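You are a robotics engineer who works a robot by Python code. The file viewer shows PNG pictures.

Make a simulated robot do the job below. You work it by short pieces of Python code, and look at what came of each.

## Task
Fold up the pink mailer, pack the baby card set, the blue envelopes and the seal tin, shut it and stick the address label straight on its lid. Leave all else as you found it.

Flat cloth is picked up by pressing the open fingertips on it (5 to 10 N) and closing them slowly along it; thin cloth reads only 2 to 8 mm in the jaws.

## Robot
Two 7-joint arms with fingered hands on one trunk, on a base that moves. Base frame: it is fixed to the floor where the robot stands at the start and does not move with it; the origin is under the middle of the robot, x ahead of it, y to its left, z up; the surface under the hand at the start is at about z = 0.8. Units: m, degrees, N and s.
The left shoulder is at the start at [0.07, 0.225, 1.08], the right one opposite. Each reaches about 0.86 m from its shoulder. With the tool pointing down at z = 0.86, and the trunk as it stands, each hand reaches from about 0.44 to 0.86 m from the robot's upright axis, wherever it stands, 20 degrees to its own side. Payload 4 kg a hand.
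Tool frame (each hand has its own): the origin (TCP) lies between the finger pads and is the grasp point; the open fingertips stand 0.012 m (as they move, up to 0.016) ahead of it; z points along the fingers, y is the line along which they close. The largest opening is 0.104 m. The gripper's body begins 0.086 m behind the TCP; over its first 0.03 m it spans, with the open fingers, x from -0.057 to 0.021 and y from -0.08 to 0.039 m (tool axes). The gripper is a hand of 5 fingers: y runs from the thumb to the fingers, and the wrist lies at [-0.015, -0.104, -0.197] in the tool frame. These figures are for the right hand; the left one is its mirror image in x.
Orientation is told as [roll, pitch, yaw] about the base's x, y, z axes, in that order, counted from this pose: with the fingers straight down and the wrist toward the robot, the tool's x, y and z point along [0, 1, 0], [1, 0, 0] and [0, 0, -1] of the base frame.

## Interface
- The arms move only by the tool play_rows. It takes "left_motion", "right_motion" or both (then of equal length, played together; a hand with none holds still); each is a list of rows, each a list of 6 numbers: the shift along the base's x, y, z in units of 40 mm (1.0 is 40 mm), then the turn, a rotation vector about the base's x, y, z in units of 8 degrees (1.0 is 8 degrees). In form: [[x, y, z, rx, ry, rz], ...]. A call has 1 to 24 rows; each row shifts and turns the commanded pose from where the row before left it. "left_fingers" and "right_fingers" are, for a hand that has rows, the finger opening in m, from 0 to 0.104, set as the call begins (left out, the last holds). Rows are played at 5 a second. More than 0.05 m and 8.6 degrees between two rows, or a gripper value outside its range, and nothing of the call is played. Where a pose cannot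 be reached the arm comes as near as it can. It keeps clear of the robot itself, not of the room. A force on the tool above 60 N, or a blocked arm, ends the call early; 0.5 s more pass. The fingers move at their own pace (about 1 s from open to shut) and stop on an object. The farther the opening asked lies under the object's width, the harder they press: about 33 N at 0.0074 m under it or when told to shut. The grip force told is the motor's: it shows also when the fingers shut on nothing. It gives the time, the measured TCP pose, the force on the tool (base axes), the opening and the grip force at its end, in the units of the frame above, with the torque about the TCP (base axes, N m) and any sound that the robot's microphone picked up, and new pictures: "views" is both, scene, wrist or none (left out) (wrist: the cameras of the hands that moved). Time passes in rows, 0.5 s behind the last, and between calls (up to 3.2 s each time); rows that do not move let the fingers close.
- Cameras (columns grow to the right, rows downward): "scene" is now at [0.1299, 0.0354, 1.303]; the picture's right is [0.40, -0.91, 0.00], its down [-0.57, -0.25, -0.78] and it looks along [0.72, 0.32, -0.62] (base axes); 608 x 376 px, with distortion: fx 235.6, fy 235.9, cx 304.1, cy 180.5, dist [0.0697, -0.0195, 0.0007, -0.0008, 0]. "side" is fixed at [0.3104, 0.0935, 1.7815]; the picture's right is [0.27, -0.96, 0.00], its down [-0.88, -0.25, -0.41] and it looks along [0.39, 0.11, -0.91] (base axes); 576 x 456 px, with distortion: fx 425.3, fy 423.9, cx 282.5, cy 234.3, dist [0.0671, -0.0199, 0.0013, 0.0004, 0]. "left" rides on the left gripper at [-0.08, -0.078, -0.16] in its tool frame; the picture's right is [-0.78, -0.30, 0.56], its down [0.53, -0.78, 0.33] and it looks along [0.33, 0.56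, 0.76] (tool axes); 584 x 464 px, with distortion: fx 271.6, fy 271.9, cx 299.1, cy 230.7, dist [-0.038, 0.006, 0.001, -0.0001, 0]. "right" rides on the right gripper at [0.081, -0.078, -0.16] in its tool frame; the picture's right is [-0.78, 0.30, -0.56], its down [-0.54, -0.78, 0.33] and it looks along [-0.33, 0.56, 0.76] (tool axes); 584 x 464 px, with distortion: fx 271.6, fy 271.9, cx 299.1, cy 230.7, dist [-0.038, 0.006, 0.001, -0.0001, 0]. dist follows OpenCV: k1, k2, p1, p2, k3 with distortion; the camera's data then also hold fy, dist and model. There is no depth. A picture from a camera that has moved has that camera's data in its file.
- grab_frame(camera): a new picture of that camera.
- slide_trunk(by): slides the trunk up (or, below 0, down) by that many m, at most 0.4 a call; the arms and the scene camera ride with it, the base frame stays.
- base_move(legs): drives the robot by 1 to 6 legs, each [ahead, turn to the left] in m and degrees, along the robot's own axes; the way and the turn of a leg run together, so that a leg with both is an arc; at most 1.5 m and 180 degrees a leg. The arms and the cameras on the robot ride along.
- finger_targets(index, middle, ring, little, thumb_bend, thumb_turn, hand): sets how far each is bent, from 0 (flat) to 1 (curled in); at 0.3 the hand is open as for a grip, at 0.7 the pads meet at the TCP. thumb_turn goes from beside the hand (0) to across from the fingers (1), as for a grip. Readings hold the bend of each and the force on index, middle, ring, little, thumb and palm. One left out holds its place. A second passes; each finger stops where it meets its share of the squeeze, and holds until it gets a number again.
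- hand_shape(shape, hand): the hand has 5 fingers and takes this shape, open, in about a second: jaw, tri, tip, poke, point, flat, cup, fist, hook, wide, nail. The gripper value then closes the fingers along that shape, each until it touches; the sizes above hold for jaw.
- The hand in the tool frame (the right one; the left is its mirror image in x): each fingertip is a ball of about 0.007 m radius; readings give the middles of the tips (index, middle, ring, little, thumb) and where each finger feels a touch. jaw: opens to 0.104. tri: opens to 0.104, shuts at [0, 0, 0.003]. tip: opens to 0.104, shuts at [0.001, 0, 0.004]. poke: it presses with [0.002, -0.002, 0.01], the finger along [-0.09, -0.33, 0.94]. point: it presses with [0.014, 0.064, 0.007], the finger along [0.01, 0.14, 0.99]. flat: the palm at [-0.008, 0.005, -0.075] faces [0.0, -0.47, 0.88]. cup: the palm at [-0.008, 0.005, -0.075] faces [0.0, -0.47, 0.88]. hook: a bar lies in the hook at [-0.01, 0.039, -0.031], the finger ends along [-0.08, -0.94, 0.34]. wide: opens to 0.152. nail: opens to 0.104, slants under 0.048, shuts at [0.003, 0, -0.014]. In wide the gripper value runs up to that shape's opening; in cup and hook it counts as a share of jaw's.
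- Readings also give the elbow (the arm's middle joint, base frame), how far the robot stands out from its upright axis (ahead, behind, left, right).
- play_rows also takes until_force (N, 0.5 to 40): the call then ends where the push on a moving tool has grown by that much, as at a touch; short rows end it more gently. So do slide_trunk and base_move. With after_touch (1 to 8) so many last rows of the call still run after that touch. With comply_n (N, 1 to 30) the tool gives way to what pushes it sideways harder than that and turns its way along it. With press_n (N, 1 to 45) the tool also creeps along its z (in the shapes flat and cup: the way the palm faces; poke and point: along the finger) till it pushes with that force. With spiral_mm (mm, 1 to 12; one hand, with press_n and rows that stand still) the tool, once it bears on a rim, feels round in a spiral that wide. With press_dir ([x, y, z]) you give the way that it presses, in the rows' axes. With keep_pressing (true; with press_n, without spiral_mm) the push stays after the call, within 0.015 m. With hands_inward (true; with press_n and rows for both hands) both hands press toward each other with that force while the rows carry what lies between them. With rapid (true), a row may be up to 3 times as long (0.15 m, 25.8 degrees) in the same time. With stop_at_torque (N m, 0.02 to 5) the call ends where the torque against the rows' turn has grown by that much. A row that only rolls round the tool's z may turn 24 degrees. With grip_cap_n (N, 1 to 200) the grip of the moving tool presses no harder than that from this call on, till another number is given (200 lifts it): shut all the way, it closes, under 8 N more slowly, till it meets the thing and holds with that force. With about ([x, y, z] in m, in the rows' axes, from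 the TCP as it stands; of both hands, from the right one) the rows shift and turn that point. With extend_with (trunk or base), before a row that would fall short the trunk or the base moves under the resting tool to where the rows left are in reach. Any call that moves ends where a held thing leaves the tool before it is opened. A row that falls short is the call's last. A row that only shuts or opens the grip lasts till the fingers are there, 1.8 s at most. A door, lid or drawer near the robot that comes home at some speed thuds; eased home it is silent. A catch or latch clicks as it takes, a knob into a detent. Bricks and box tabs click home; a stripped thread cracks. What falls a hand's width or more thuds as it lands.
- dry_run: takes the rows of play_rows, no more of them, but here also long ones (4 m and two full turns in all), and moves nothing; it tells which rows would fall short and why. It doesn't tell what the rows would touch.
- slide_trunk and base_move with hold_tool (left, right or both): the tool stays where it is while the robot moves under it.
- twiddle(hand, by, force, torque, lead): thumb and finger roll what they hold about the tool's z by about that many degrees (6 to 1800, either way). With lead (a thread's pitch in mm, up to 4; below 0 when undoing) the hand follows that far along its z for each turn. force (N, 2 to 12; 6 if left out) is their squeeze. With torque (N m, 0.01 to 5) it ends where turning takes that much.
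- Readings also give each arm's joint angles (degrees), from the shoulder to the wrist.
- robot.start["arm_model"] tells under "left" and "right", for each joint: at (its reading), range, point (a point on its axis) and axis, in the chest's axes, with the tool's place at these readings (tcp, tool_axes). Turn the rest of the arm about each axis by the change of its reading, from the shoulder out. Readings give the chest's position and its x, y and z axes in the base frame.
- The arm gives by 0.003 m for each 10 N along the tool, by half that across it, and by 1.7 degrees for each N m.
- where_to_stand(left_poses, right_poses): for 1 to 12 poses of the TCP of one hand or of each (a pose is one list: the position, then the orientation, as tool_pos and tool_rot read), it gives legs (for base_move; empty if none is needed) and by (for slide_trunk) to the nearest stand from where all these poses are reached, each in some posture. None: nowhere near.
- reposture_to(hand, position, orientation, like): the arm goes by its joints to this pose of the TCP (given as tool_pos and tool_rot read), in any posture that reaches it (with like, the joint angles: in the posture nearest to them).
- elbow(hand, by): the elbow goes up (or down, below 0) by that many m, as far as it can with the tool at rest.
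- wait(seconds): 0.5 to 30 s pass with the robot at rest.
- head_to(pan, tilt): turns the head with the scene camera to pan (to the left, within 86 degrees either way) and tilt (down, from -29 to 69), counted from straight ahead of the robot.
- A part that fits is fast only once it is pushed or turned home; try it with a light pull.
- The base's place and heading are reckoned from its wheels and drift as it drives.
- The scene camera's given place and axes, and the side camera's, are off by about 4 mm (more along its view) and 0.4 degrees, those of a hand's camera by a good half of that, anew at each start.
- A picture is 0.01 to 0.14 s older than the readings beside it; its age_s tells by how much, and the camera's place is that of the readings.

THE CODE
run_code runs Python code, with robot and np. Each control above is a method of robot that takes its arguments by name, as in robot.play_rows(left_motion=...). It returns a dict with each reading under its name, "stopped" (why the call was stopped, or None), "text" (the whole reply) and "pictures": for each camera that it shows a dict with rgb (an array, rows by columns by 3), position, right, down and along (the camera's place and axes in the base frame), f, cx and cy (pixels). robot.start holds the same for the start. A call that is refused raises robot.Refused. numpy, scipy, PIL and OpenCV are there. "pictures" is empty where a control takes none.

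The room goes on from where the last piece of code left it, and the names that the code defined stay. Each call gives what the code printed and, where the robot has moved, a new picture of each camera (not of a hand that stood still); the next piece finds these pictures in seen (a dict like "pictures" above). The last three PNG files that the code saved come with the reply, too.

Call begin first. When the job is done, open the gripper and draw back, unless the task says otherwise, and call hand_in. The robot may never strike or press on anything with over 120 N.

Request:
begin()

```text
The code runs in /workdir/runs/start0.
clock: 0.0
left_tool_pos: [0.4228, 0.304, 0.9923]
left_tool_rot: [0.1, 0.0, 0.0]
left_wrist_force: [0.8, 0.1, 0.0]
left_moment: [-0.04, -0.02, 0.0]
left_gripper_width: 0.1035
left_grip_force: 0.1
left_shape: jaw
left_bend: [0.3, 0.3, 0.3, 0.3, 0.3, 0.97]
left_finger forces: [0.0, 0.1, 0.0, 0.0, 0.0, 0.0]
left_fingertips: [[-0.0062, 0.0587, 0.0033], [0.0108, 0.0588, 0.0038], [0.0281, 0.0595, 0.0], [0.0424, 0.0568, -0.0196], [0.0003, -0.0589, 0.0012]]
left_joint angles: [43.6, 55.7, -5.1, 134.1, 65.8, -114.8, 42.3]
left_elbow: [0.2141, 0.4966, 0.9597]
right_tool_pos: [0.5077, -0.0264, 1.097]
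right_tool_rot: [0.0, 0.0, 0.0]
right_wrist_force: [-0.1, 0.1, -0.7]
right_moment: [-0.01, -0.03, -0.02]
right_gripper_width: 0.1034
right_grip_force: 0.0
right_shape: jaw
right_bend: [0.3, 0.3, 0.3, 0.3, 0.3, 0.97]
right_finger forces: [0.1, 0.0, 0.1, 0.0, 0.0, 0.0]
right_fingertips: [[0.0063, 0.0582, 0.003], [-0.0105, 0.0592, 0.0039], [-0.0283, 0.0595, 0.0006], [-0.0435, 0.0567, -0.0187], [0.0009, -0.0578, 0.0018]]
right_joint angles: [96.5, 16.7, -57.9, 101.5, 63.1, -115.2, 70.2]
right_elbow: [0.3915, -0.3049, 1.1278]
trunk travel left (down, up): [-0.575, 0.365]
robot x, y, heading: [-0.0002, -0.0013, 0.1]
stands out: [0.584, 0.27, 0.578, 0.374]
chest position: [0.0001, 0.0003, 1.0801]
chest axes: [[1.0, 0.0, -0.0002], [0.0, 1.0, -0.0001], [0.0002, 0.0001, 1.0]]
head pan, tilt: [23.9, 38.3]
at 0 s; pictures: scene, right, left, side
```

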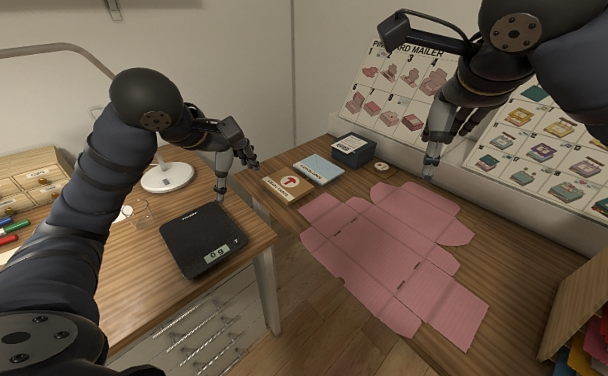

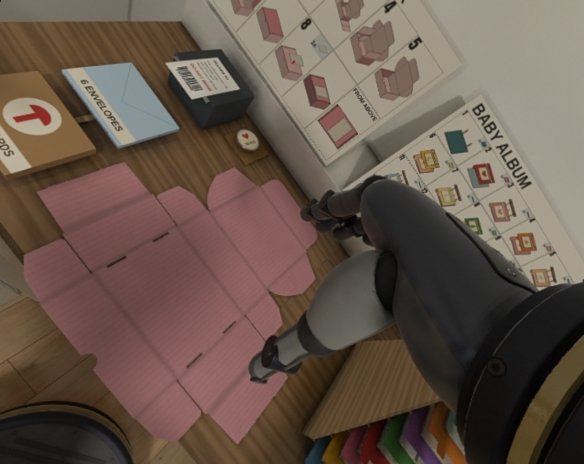

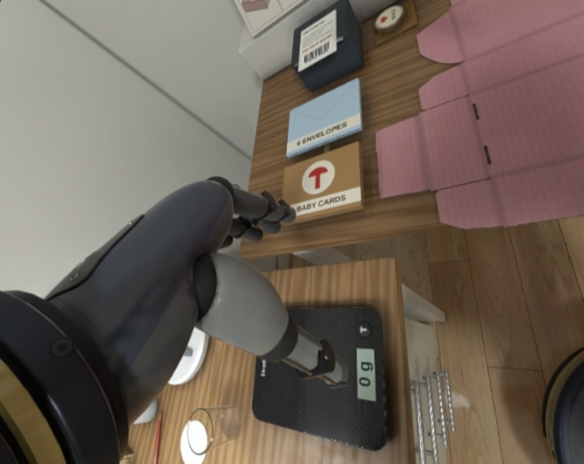

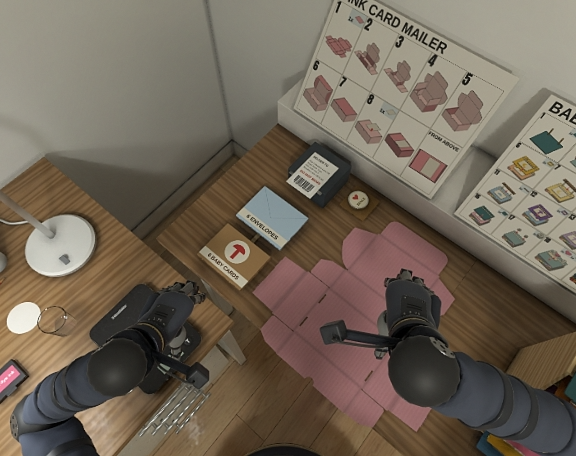

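```python
import numpy as np, cv2
from PIL import Image
print(robot.start.keys())
for k,v in robot.start['pictures'].items():
    print(k, {a:(b if a!='rgb' else b.shape) for a,b in v.items()})
print(robot.start['arm_model'])
print([m for m in dir(robot) if not m.startswith('_')])
def save(img,name,scale=1,crop=None):
    a=img
    if crop: a=a[crop[1]:crop[3],crop[0]:crop[2]]
    a=cv2.resize(a,None,fx=scale,fy=scale,interpolation=cv2.INTER_CUBIC)
    Image.fromarray(a).save(name)
P=robot.start['pictures']
save(P['side']['rgb'],'a.png',4,(280,0,530,210))
save(P['side']['rgb'],'b.png',3,(180,130,500,456))
```

```text
dict_keys(['stopped', 'text', 'clock', 'left_tool_pos', 'left_tool_rot', 'left_wrist_force', 'left_moment', 'left_gripper_width', 'left_grip_force', 'left_shape', 'left_bend', 'left_finger forces', 'left_fingertips', 'left_joint angles', 'left_elbow', 'right_tool_pos', 'right_tool_rot', 'right_wrist_force', 'right_moment', 'right_gripper_width', 'right_grip_force', 'right_shape', 'right_bend', 'right_finger forces', 'right_fingertips', 'right_joint angles', 'right_elbow', 'trunk travel left (down, up)', 'robot x, y, heading', 'stands out', 'chest position', 'chest axes', 'head pan, tilt', 'pictures', 'arm_model'])
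scene {'position': array([0.1299, 0.0354, 1.303 ]), 'right': array([ 4.046e-01, -9.145e-01,  1.000e-04]), 'down': array([-0.567 , -0.2509, -0.7846]), 'along': array([ 0.7175,  0.3174, -0.62  ]), 'f': 235.6, 'cx': 304.1, 'cy': 180.5, 'fy': 235.9, 'dist': array([ 0.0697, -0.0195,  0.0007, -0.0008,  0.    ]), 'model': 'radial', 'age_s': 0.051, 'rgb': (376, 608, 3)}
right {'position': array([0.4298, 0.0539, 1.256 ]), 'right': array([ 0.2959, -0.7761,  0.557 ]), 'down': array([-0.7759, -0.5353, -0.3337]), 'along': array([ 0.5571, -0.3335, -0.7606]), 'f': 271.6, 'cx': 299.1, 'cy': 230.7, 'fy': 271.9, 'dist': array([-0.038 ,  0.006 ,  0.001 , -0.0001,  0.    ]), 'model': 'radial', 'age_s': 0.04, 'rgb': (464, 584, 3)}
left {'position': array([0.3438, 0.2223, 1.1528]), 'right': array([-0.2959, -0.776 , -0.5569]), 'down': array([-0.777 ,  0.5347, -0.3323]), 'along': array([ 0.5556,  0.3344, -0.7612]), 'f': 271.6, 'cx': 299.1, 'cy': 230.7, 'fy': 271.9, 'dist': array([-0.038 ,  0.006 ,  0.001 , -0.0001,  0.    ]), 'model': 'radial', 'age_s': 0.029, 'rgb': (464, 584, 3)}
side {'position': array([0.3104, 0.0935, 1.7815]), 'right': array([ 0.2703, -0.9628,  0.    ]), 'down': array([-0.8783, -0.2466, -0.4096]), 'along': array([ 0.3943,  0.1107, -0.9123]), 'f': 425.3, 'cx': 282.5, 'cy': 234.3, 'fy': 423.9, 'dist': array([ 0.0671, -0.0199,  0.0013,  0.0004,  0.    ]), 'model': 'radial', 'age_s': 0.068, 'rgb': (456, 576, 3)}
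{'left': {'at': [43.61, 55.73, -5.05, 134.08, 65.78, -114.8, 42.27], 'range': [[-66.0, 170.0], [-23.0, 147.0], [-147.0, 147.0], [2.0, 144.0], [-164.0, 164.0], [-115.0, 115.0], [-172.0, 172.0]], 'point': [[0.0698, 0.1549, 0.0001], [0.0698, 0.2249, 0.0001], [0.1083, 0.3067, -0.0402], [0.2134, 0.4966, -0.1217], [0.2579, 0.4472, -0.0454], [0.3178, 0.3185, 0.1105], [0.3509, 0.3185, 0.0665]], 'axis': [[0.0, -1.0, -0.0001], [0.724, -0.0001, 0.6898], [-0.3884, -0.8264, 0.4076], [0.5041, -0.5608, -0.6568], [-0.2839, 0.6106, -0.7393], [-0.537, -0.74, -0.4049], [-0.6019, -0.0001, 0.7985]], 'slides': [False, False, False, False, False, False, False], 'tcp': [0.4222, 0.3035, -0.0868], 'tool_axes': [[0.0, 1.0, 0.0001], [1.0, 0.0, 0.0002], [0.0002, 0.0001, -1.0]]}, 'right': {'at': [96.53, 16.69, -57.85, 101.47, 63.09, -115.17, 70.23], 'range': [[-66.0, 170.0], [-23.0, 147.0], [-147.0, 147.0], [2.0, 144.0], [-164.0, 164.0], [-115.0, 115.0], [-172.0, 172.0]], 'point': [[0.0698, -0.1551, 0.0001], [0.0698, -0.2251, 0.0], [0.164, -0.2536, 0.0108], [0.3875, -0.3037, 0.0471], [0.4057, -0.2216, 0.1034], [0.4032, -0.042, 0.2138], [0.4363, -0.042, 0.1699]], 'axis': [[0.0, -1.0, -0.0001], [0.1138, 0.0001, -0.9935], [0.9516, -0.2872, 0.109], [-0.2482, -0.5098, 0.8237], [-0.0118, 0.8519, 0.5236], [0.7515, -0.3379, 0.5667], [0.6021, 0.0, -0.7984]], 'slides': [False, False, False, False, False, False, False], 'tcp': [0.5077, -0.0271, 0.0166], 'tool_axes': [[-0.0003, 1.0, -0.0002], [1.0, 0.0003, 0.0003], [0.0003, -0.0002, -1.0]]}}
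['Refused', 'start']
at 0 s; pictures: a.png, b.png
```

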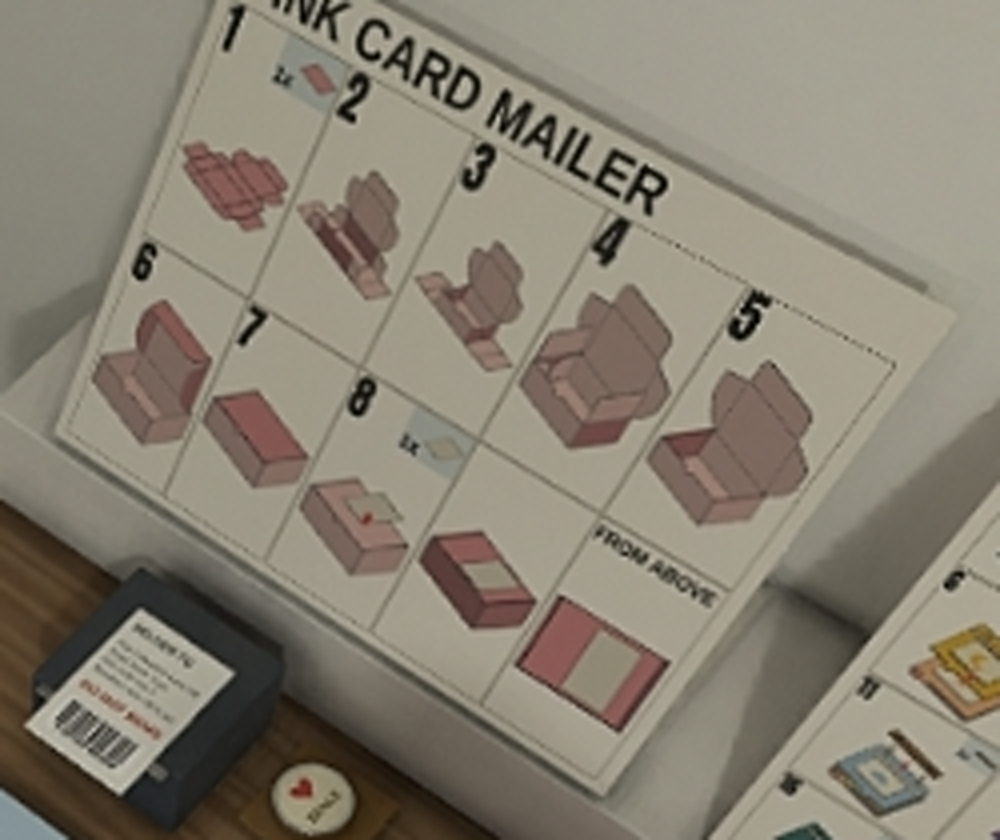

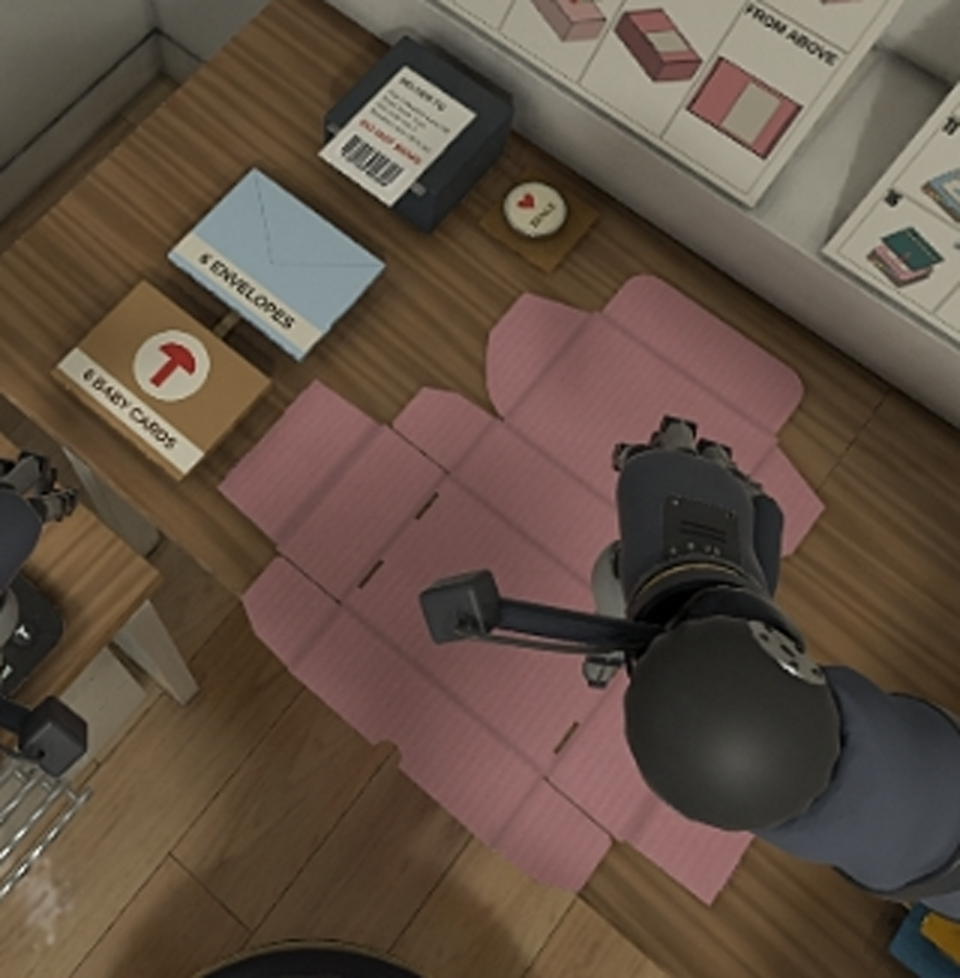

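```python
from scipy.spatial.transform import Rotation as Rot
def K(c): return np.array([[c['f'],0,c['cx']],[0,c.get('fy',c['f']),c['cy']],[0,0,1.]])
def Rc(c):
    R=np.array([c['right'],c['down'],c['along']],float).T
    u,s,vt=np.linalg.svd(R); return u@vt
def ray(c,uv):
    p=cv2.undistortPointsIter(np.array([[uv]],float),K(c),np.array(c['dist'],float),None,None,(3,50,1e-9))[0,0]
    d=Rc(c)@np.array([p[0],p[1],1.]); return np.array(c['position'],float),d/np.linalg.norm(d)
def onz(c,uv,z):
    o,d=ray(c,uv); return o+d*(z-o[2])/d[2]
def proj(c,X):
    X=np.atleast_2d(np.array(X,float)); Y=(X-np.array(c['position']))@Rc(c)
    return cv2.projectPoints(Y.reshape(-1,1,3),np.zeros(3),np.zeros(3),K(c),np.array(c['dist'],float))[0].reshape(-1,2)
def tri(*obs):
    A=np.zeros((3,3));b=np.zeros(3);rs=[]
    for c,uv in obs:
        o,d=ray(c,uv);M=np.eye(3)-np.outer(d,d);A+=M;b+=M@o;rs.append((o,M))
    X=np.linalg.solve(A,b); return X,[round(float(np.linalg.norm(M@(X-o))),4) for o,M in rs]
np.set_printoptions(precision=4,suppress=True,linewidth=160)
S,C,Rr,L=P['side'],P['scene'],P['right'],P['left']
print(tri((S,(180+316/3,130+380/3)),(Rr,(125,163)),(L,(376,131)),(C,(326,192))))
print(tri((S,(180+219/3,130+487/3)),(Rr,(37,190)),(L,(380,197)),(C,(298,209))))
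print(tri((S,(180+711/3,130+905/3)),(Rr,(238,443)),(C,(466,353))))
print(tri((S,(180+523/3,130+294/3)),(Rr,(214,177)),(C,(381,182))))
def ortho(c,z,x0,x1,y0,y1,res=0.001):
    xs=np.arange(x1,x0,-res); ys=np.arange(y1,y0,-res)
    X,Y=np.meshgrid(xs,ys,indexing='ij')
    pts=np.stack([X,Y,np.full_like(X,z)],-1).reshape(-1,3)
    uv=proj(c,pts).astype(np.float32).reshape(len(xs),len(ys),2)
    return cv2.remap(c['rgb'],uv[...,0],uv[...,1],cv2.INTER_CUBIC)
save(Rr['rgb'],'a.png',2);save(C['rgb'],'b.png',2);save(L['rgb'],'c.png',2)
```

```text
(array([0.6689, 0.1894, 0.8147]), [0.0037, 0.0042, 0.0042, 0.0091])
(array([0.5617, 0.2383, 0.8179]), [0.0036, 0.0028, 0.0048, 0.0074])
(array([ 0.3796, -0.1673,  0.809 ]), [0.0047, 0.0036, 0.0082])
(array([0.7701, 0.052 , 0.8206]), [0.0204, 0.0274, 0.0076])
at 0 s; pictures: a.png, b.png, c.png
```

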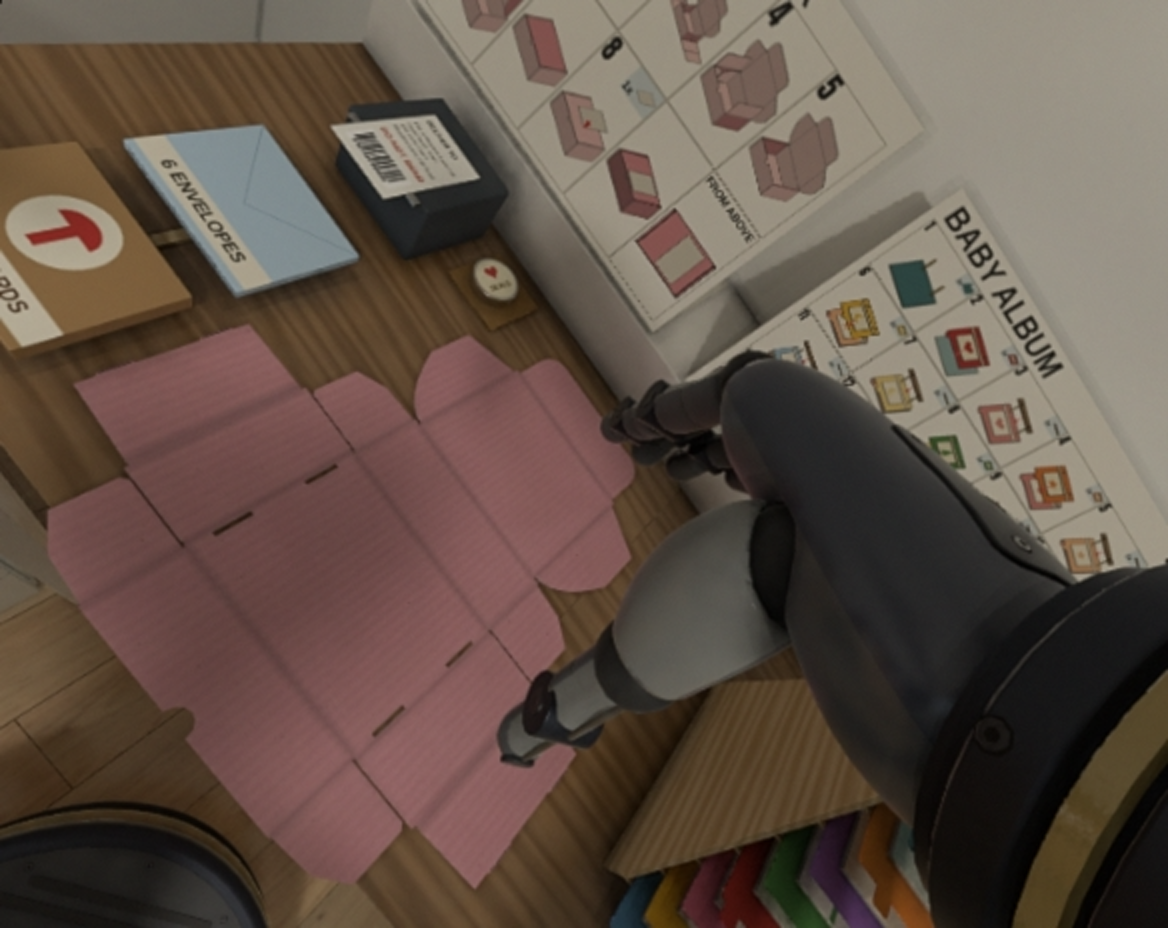

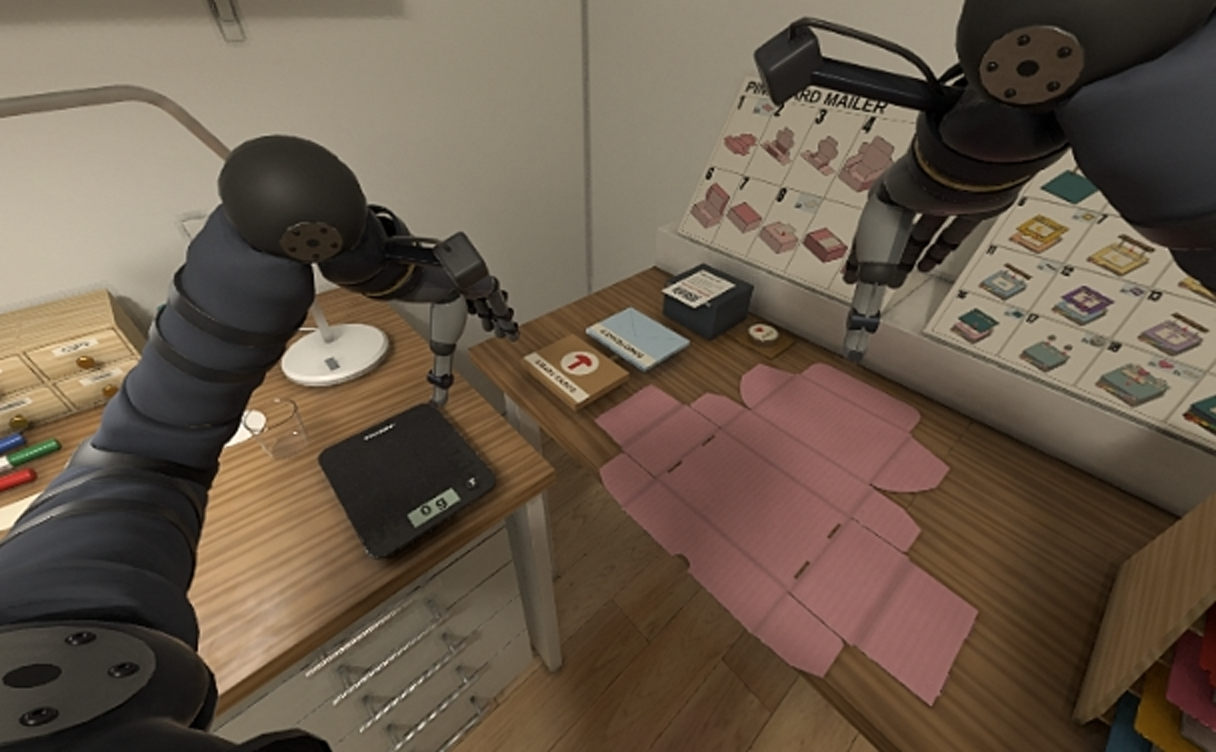

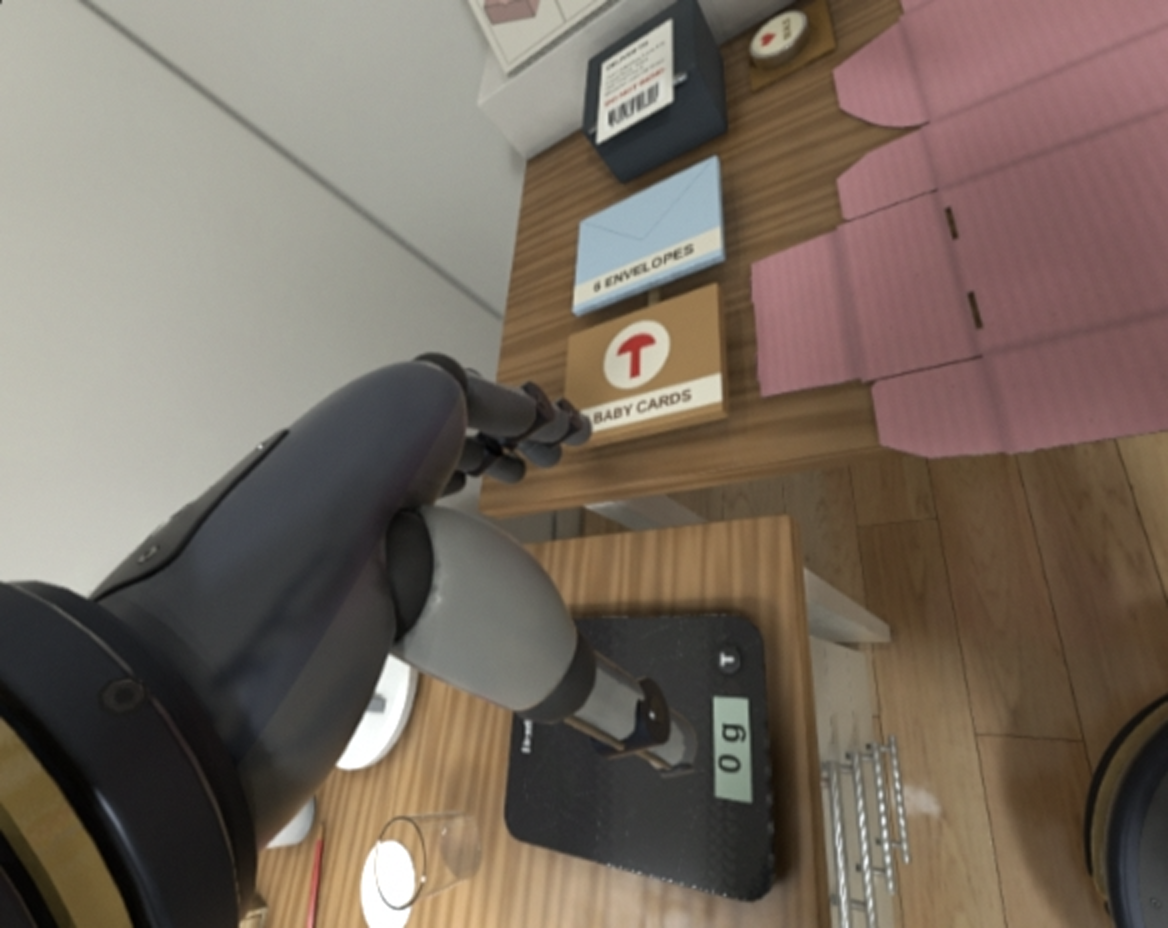

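```python
def grid(im,x1,y1,res,step=0.05):
    im=im.copy();H,W=im.shape[:2]
    for x in np.arange(np.floor(x1/step)*step,x1-H*res,-step):
        r=int(round((x1-x)/res));cv2.line(im,(0,r),(W,r),(255,255,0),1) if abs(x/0.1-round(x/0.1))<1e-3 else None
        cv2.putText(im,'%.2f'%x,(0,r),0,0.4,(255,255,255),1)
    for y in np.arange(np.floor(y1/step)*step,y1-W*res,-step):
        r=int(round((y1-y)/res));cv2.line(im,(r,0),(r,H),(255,255,0),1) if abs(y/0.1-round(y/0.1))<1e-3 else None
        cv2.putText(im,'%.2f'%y,(r,12),0,0.4,(255,255,255),1)
    return im
Image.fromarray(grid(ortho(S,0.805,0.1,1.2,-0.5,0.7),1.2,0.7,0.001)).save('a.png')
Image.fromarray(grid(ortho(Rr,0.805,0.2,1.1,-0.4,0.5),1.1,0.5,0.001)).save('b.png')
r=robot.head_to(pan=-45,tilt=45)
save(r['pictures']['scene']['rgb'],'c.png',2)
print(r['text'])
```

```text
clock: 1.8
left_tool_pos: [0.4228, 0.304, 0.9923]
left_tool_rot: [0.1, 0.0, 0.0]
left_wrist_force: [0.6, 0.3, -0.1]
left_moment: [-0.01, 0.01, -0.01]
left_gripper_width: 0.1035
left_grip_force: 0.1
left_shape: jaw
left_bend: [0.3, 0.3, 0.3, 0.3, 0.3, 0.97]
left_finger forces: [0.1, 0.1, 0.0, 0.0, 0.0, 0.1]
left_fingertips: [[-0.0062, 0.0587, 0.0033], [0.0108, 0.0588, 0.0038], [0.0281, 0.0595, 0.0], [0.0424, 0.0568, -0.0196], [0.0003, -0.0589, 0.0012]]
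left_joint angles: [43.6, 55.7, -5.1, 134.1, 65.8, -114.8, 42.3]
left_elbow: [0.2141, 0.4966, 0.9597]
right_tool_pos: [0.5077, -0.0264, 1.097]
right_tool_rot: [0.0, 0.0, 0.0]
right_wrist_force: [0.2, -0.4, -0.6]
right_moment: [-0.01, -0.01, 0.01]
right_gripper_width: 0.1034
right_grip_force: 0.1
right_shape: jaw
right_bend: [0.3, 0.3, 0.3, 0.3, 0.3, 0.97]
right_finger forces: [0.1, 0.1, 0.0, 0.0, 0.1, 0.0]
right_fingertips: [[0.0063, 0.0582, 0.003], [-0.0105, 0.0592, 0.0039], [-0.0283, 0.0595, 0.0006], [-0.0435, 0.0567, -0.0187], [0.0009, -0.0578, 0.0018]]
right_joint angles: [96.5, 16.7, -57.9, 101.5, 63.1, -115.2, 70.2]
right_elbow: [0.3915, -0.3049, 1.1278]
trunk travel left (down, up): [-0.575, 0.365]
robot x, y, heading: [-0.0002, -0.0013, 0.1]
stands out: [0.584, 0.27, 0.578, 0.374]
chest position: [0.0001, 0.0003, 1.0801]
chest axes: [[1.0, 0.0, -0.0002], [0.0, 1.0, -0.0001], [0.0002, 0.0001, 1.0]]
head pan, tilt: [-44.9, 44.9]
at 2 s; pictures: scene, side, a.png, b.png, c.png
```

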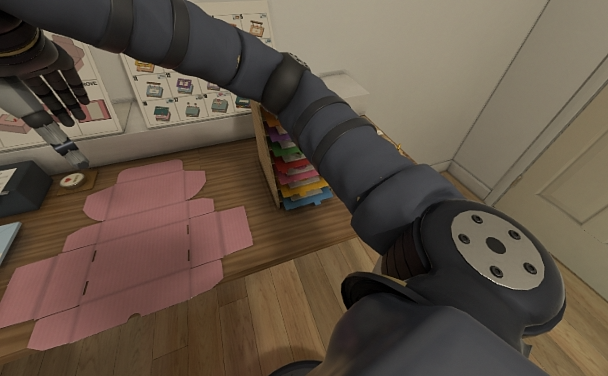

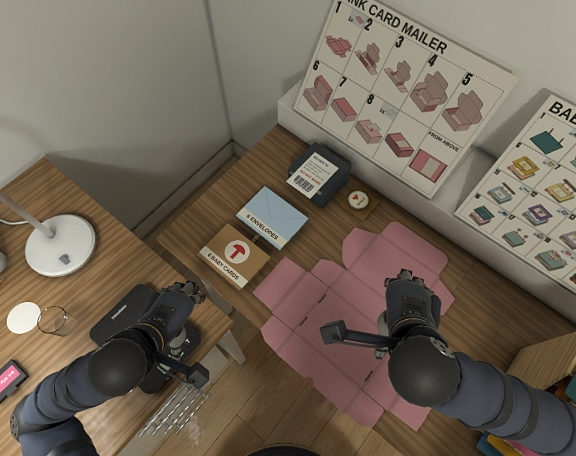

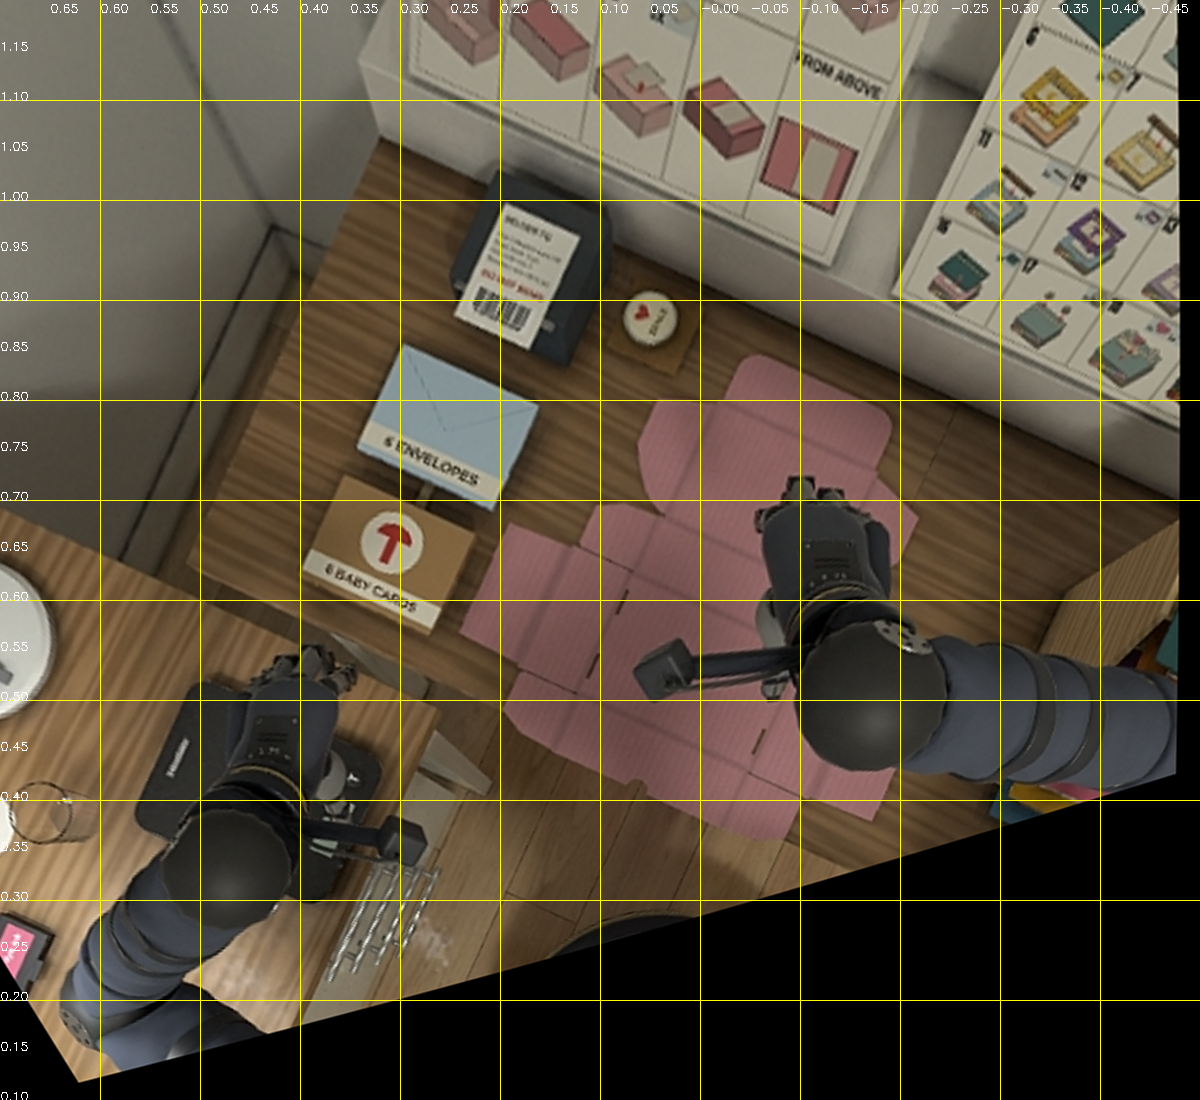

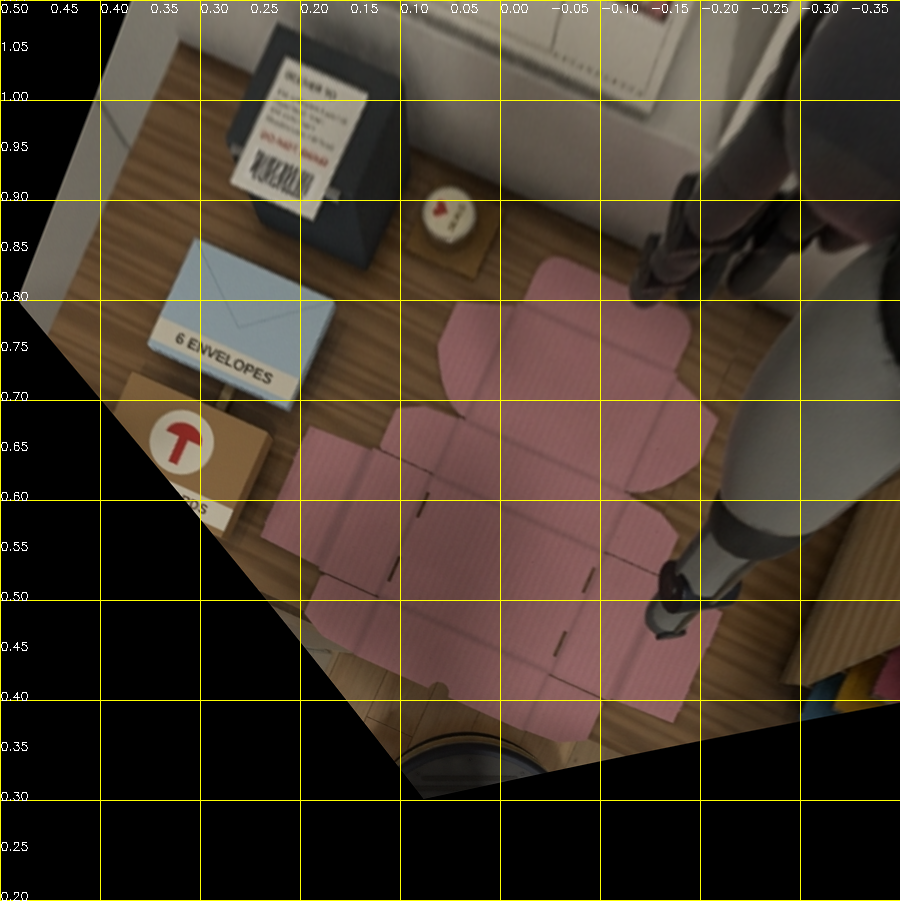

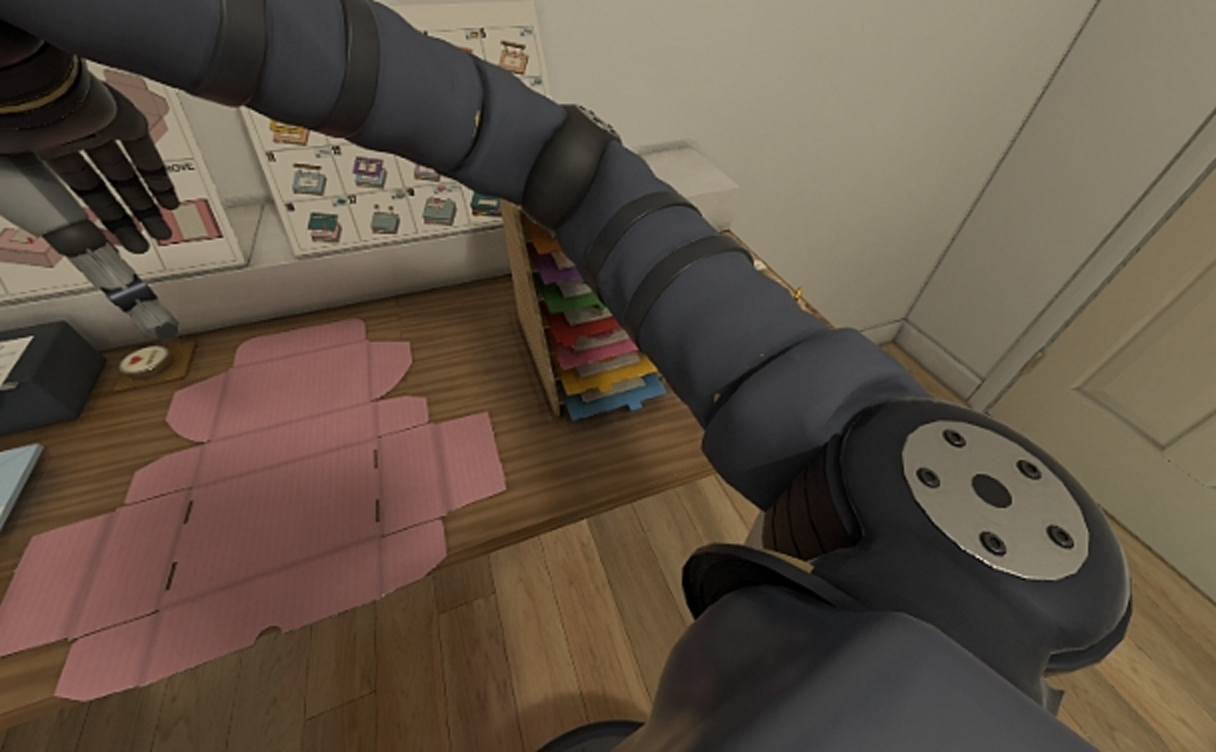

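```python
import time
R0=np.array([[0,1,0],[1,0,0],[0,0,-1.]])
def rpy2R(r): return Rot.from_euler('xyz',r,degrees=True).as_matrix()@R0
def R2rpy(R): return Rot.from_matrix(R@R0.T).as_euler('xyz',degrees=True)
def Rx(a): return Rot.from_euler('x',a,degrees=True).as_matrix()
def Ry(a): return Rot.from_euler('y',a,degrees=True).as_matrix()
def Rz(a): return Rot.from_euler('z',a,degrees=True).as_matrix()
WF={'o':np.array([0.525,0.011,0.8]),'a':-24.3}
def w2b(p): return WF['o']+np.array(p,float)@Rz(WF['a']).T
def b2w(p): return (np.array(p,float)-WF['o'])@Rz(WF['a'])
def Rw2b(R): return Rz(WF['a'])@R
def Rb2w(R): return Rz(WF['a']).T@R
ST={'r':r}
def upd(r):
    ST['r']=r; return r
def pose(h):
    r=ST['r']; return b2w(r[h+'_tool_pos']),Rb2w(rpy2R(r[h+'_tool_rot']))
def show(hs=('left','right'),tips=False):
    r=ST['r']
    if r.get('stopped'): print('STOPPED:',r['stopped'])
    for h in hs:
        p,R=pose(h)
        print(h,'p',p,'rpy',R2rpy(R).round(1),'F',(np.array(r[h+'_wrist_force'])@Rz(WF['a'])).round(1),'w',r[h+'_gripper_width'],'g',r[h+'_grip_force'],r[h+'_shape'],'ff',r[h+'_finger forces'],'q',r[h+'_joint angles'])
        if tips: print('   tips',(p+np.array(r[h+'_fingertips'])@R.T).round(4).tolist())
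    extra(r)
KNOWN=set(robot.start.keys())
def extra(r):
    for l in r['text'].split('\n'):
        k=l.split(':')[0]
        if k not in KNOWN: print('  >>',l)
def worth(c,z,x0,x1,y0,y1,res=0.0005):
    xs=np.arange(x1,x0,-res); ys=np.arange(y1,y0,-res)
    X,Y=np.meshgrid(xs,ys,indexing='ij')
    pts=w2b(np.stack([X,Y,np.full_like(X,z)],-1).reshape(-1,3))
    uv=proj(c,pts).astype(np.float32).reshape(len(xs),len(ys),2)
    return cv2.remap(c['rgb'],uv[...,0],uv[...,1],cv2.INTER_CUBIC)
def wview(c,z,x0,x1,y0,y1,res=0.0005,name='a.png',step=0.05,gain=1.0):
    im=worth(c,z,x0,x1,y0,y1,res); im=np.clip(im*gain,0,255).astype(np.uint8);H,W=im.shape[:2]
    for x in np.arange(np.ceil(x0/step)*step,x1,step):
        rr=int(round((x1-x)/res)); cv2.putText(im,'%.2f'%x,(0,rr+4),0,0.4,(255,255,255),1)
        for y in np.arange(np.ceil(y0/step)*step,y1,step):
            cc=int(round((y1-y)/res)); cv2.drawMarker(im,(cc,rr),(255,255,0),cv2.MARKER_CROSS,7,1)
    for y in np.arange(np.ceil(y0/step)*step,y1,step):
        cc=int(round((y1-y)/res)); cv2.putText(im,'%.2f'%y,(cc-15,12),0,0.4,(255,255,255),1)
    Image.fromarray(im).save(name); return im
def wtri(*obs):
    X,e=tri(*obs); return b2w(X),e
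def wonz(c,uv,z): return b2w(onz(c,uv,z+WF['o'][2]))
def wproj(c,X): return proj(c,w2b(X))
wview(Rr,0.005,-0.2,0.4,-0.3,0.35,0.0006,'a.png',gain=1.4)
wview(S,0.005,-0.2,0.45,-0.3,0.5,0.0007,'b.png',gain=1.3)
show()
```

```text
left p [-0.2137  0.225   0.1923] rpy [ 0.1  0.  24.3] F [ 0.4  0.5 -0.1] w 0.1035 g 0.1 jaw ff [0.1, 0.1, 0.0, 0.0, 0.0, 0.1] q [43.6, 55.7, -5.1, 134.1, 65.8, -114.8, 42.3]
right p [-0.0004 -0.0412  0.297 ] rpy [ 0.   0.  24.3] F [ 0.3 -0.3 -0.6] w 0.1034 g 0.1 jaw ff [0.1, 0.1, 0.0, 0.0, 0.1, 0.0] q [96.5, 16.7, -57.9, 101.5, 63.1, -115.2, 70.2]
at 2 s; pictures: a.png, b.png
```

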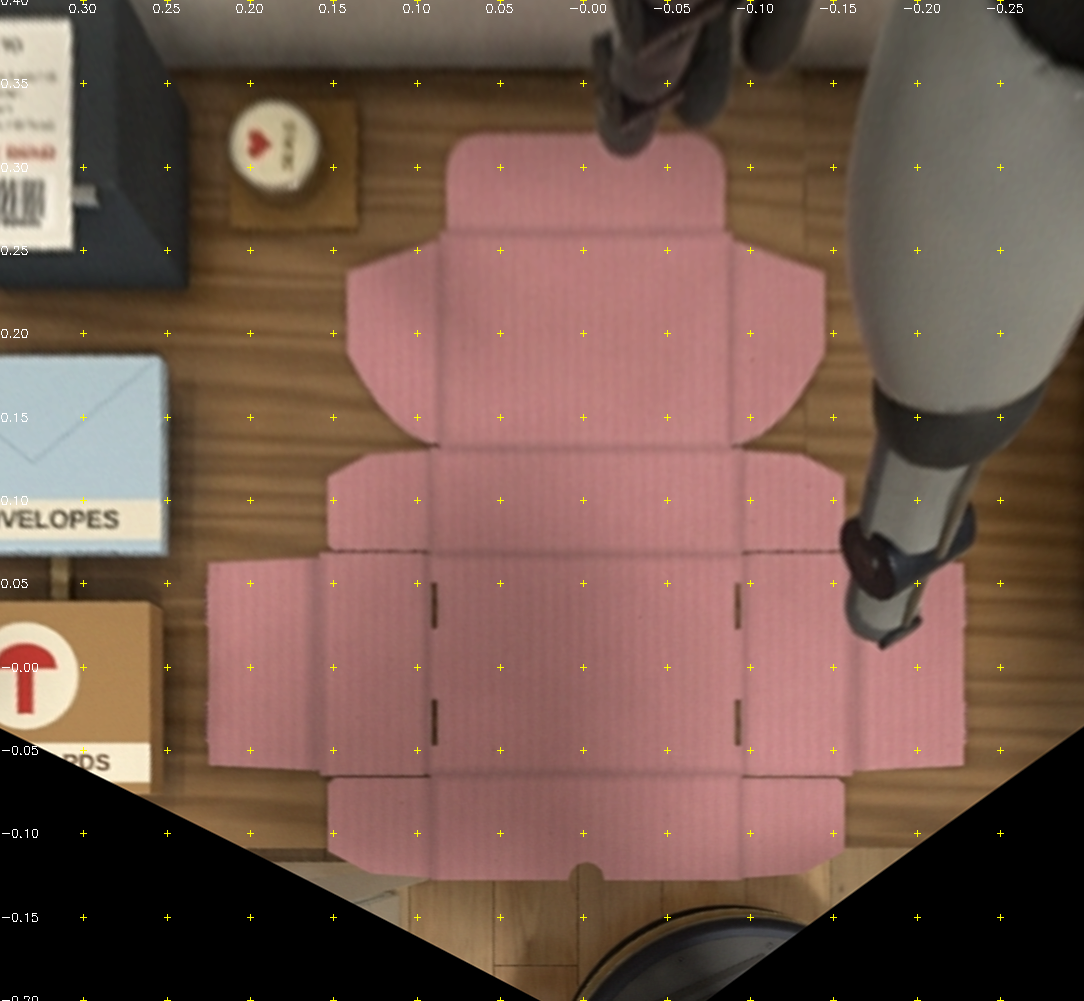

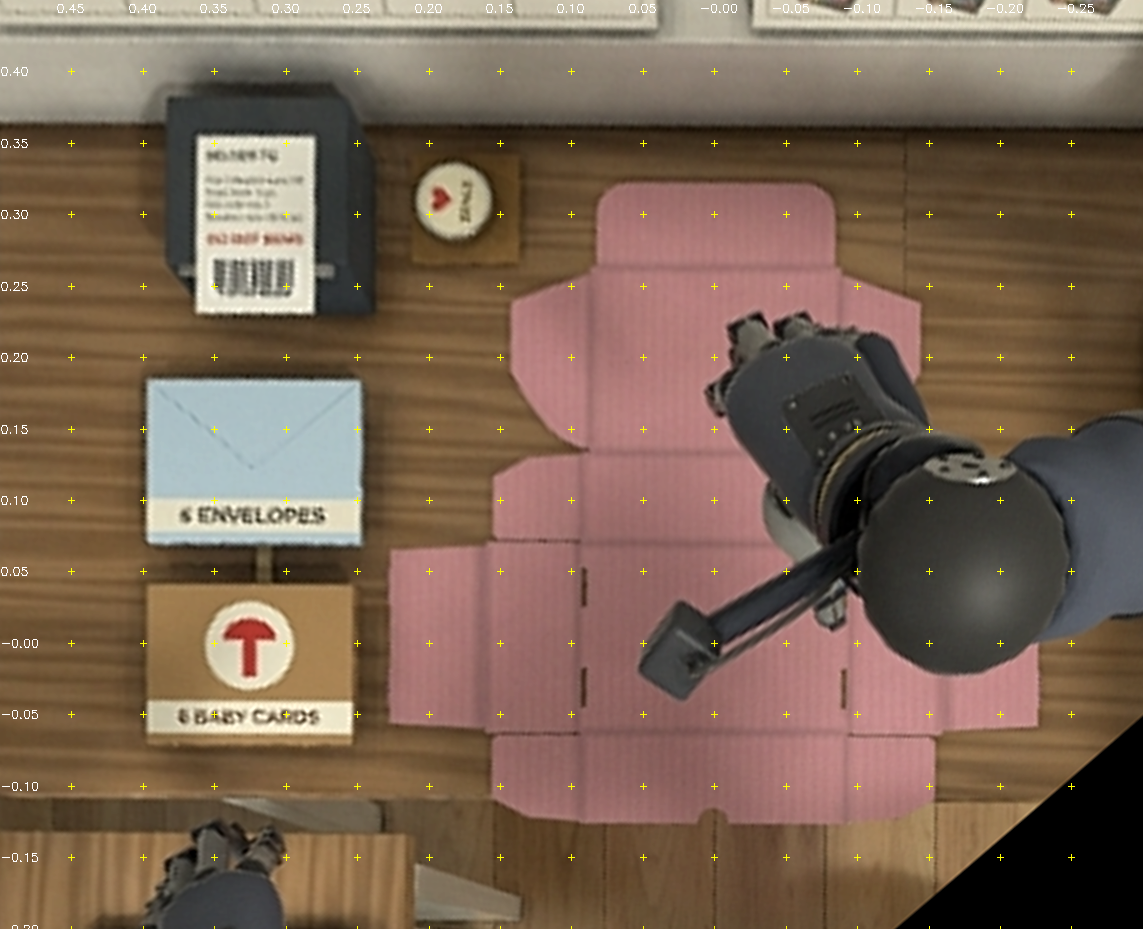

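```python
from scipy.optimize import least_squares
AM=robot.start['arm_model']
def fk(h,q,allpts=False):
    m=AM[h]; R=np.eye(3); t=np.zeros(3); pts=[]
    for i in range(7):
        p=np.array(m['point'][i]); a=np.array(m['axis'][i]); a=a/np.linalg.norm(a)
        pts.append(R@p+t)
        th=np.radians(q[i]-m['at'][i]); Kx=np.array([[0,-a[2],a[1]],[a[2],0,-a[0]],[-a[1],a[0],0]])
        Ri=np.eye(3)+np.sin(th)*Kx+(1-np.cos(th))*Kx@Kx
        t=R@(p-Ri@p)+t; R=R@Ri
    T=np.array(m['tool_axes']).T
    return (R@np.array(m['tcp'])+t,R@T,pts) if allpts else (R@np.array(m['tcp'])+t,R@T)
def chestW(stand=None):
    if stand is None:
        r=ST['r']; return b2w(r['chest position']),Rb2w(np.array(r['chest axes']).T)
    return np.array([stand[0],stand[1],stand[3]]),Rz(stand[2])
def ik(h,p,R,q0=None,stand=None,tries=1,margin=3):
    c,Rc_=chestW(stand); pc=Rc_.T@(np.array(p)-c); Rt=Rc_.T@R
    rg=np.array(AM[h]['range']); lo=rg[:,0]+margin; hi=rg[:,1]-margin
    if q0 is None: q0=ST['r'][h+'_joint angles']
    best=None; rs=np.random.RandomState(0)
    for k in range(tries):
        qs=np.clip(np.array(q0,float),lo+.1,hi-.1) if k==0 else rs.uniform(lo,hi)
        def f(q):
            a,b=fk(h,q); return np.r_[(a-pc)*1000,Rot.from_matrix(b@Rt.T).as_rotvec()*200,(q-qs)*0.004]
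        s=least_squares(f,qs,bounds=(lo,hi),max_nfev=60)
        e=np.linalg.norm(s.fun[:6])
        if best is None or e<best[0]-0.05: best=(e,s.x)
        if e<0.5: break
    a,b,pts=fk(h,best[1],True)
    return round(best[0],1),best[1].round(0),(c+Rc_@pts[3]).round(3)
def RW(r,p,y): return rpy2R([r,p,y])
def mkrows(p0,R0_,p1,R1,n):
    d=(np.array(p1)-p0)@Rz(WF['a']).T/0.04/n
    w=Rz(WF['a'])@Rot.from_matrix(R1@R0_.T).as_rotvec(degrees=True)/8/n
    return [list(map(float,np.r_[d,w]))]*n
def nsteps(p0,R0_,p1,R1,v,w):
    return max(1,int(np.ceil(np.linalg.norm(np.array(p1)-p0)/v-1e-6)),int(np.ceil(np.linalg.norm(Rot.from_matrix(R1@R0_.T).as_rotvec(degrees=True))/w-1e-6)))
print(chestW())
for h in ('left','right'): print(ik(h,*pose(h),margin=0))
r=upd(robot.head_to(pan=55,tilt=65))
save(r['pictures']['scene']['rgb'],'a.png',2)
Cd=r['pictures']['scene']
r=upd(robot.head_to(pan=80,tilt=25))
save(r['pictures']['scene']['rgb'],'b.png',2)
r=upd(robot.head_to(pan=-15,tilt=45))
```

```text
(array([-0.474 , -0.2258,  0.2801]), array([[ 0.9114, -0.4115,  0.0001],
       [ 0.4115,  0.9114,  0.0002],
       [-0.0002, -0.0001,  1.    ]]))
(np.float64(0.0), array([  43.,   56.,   -5.,  134.,   66., -115.,   42.]), array([-0.484,  0.315,  0.158]))
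(np.float64(0.0), array([  97.,   17.,  -58.,  101.,   63., -115.,   70.]), array([ 0.004, -0.343,  0.328]))
at 8 s; pictures: scene, side, a.png, b.png
```

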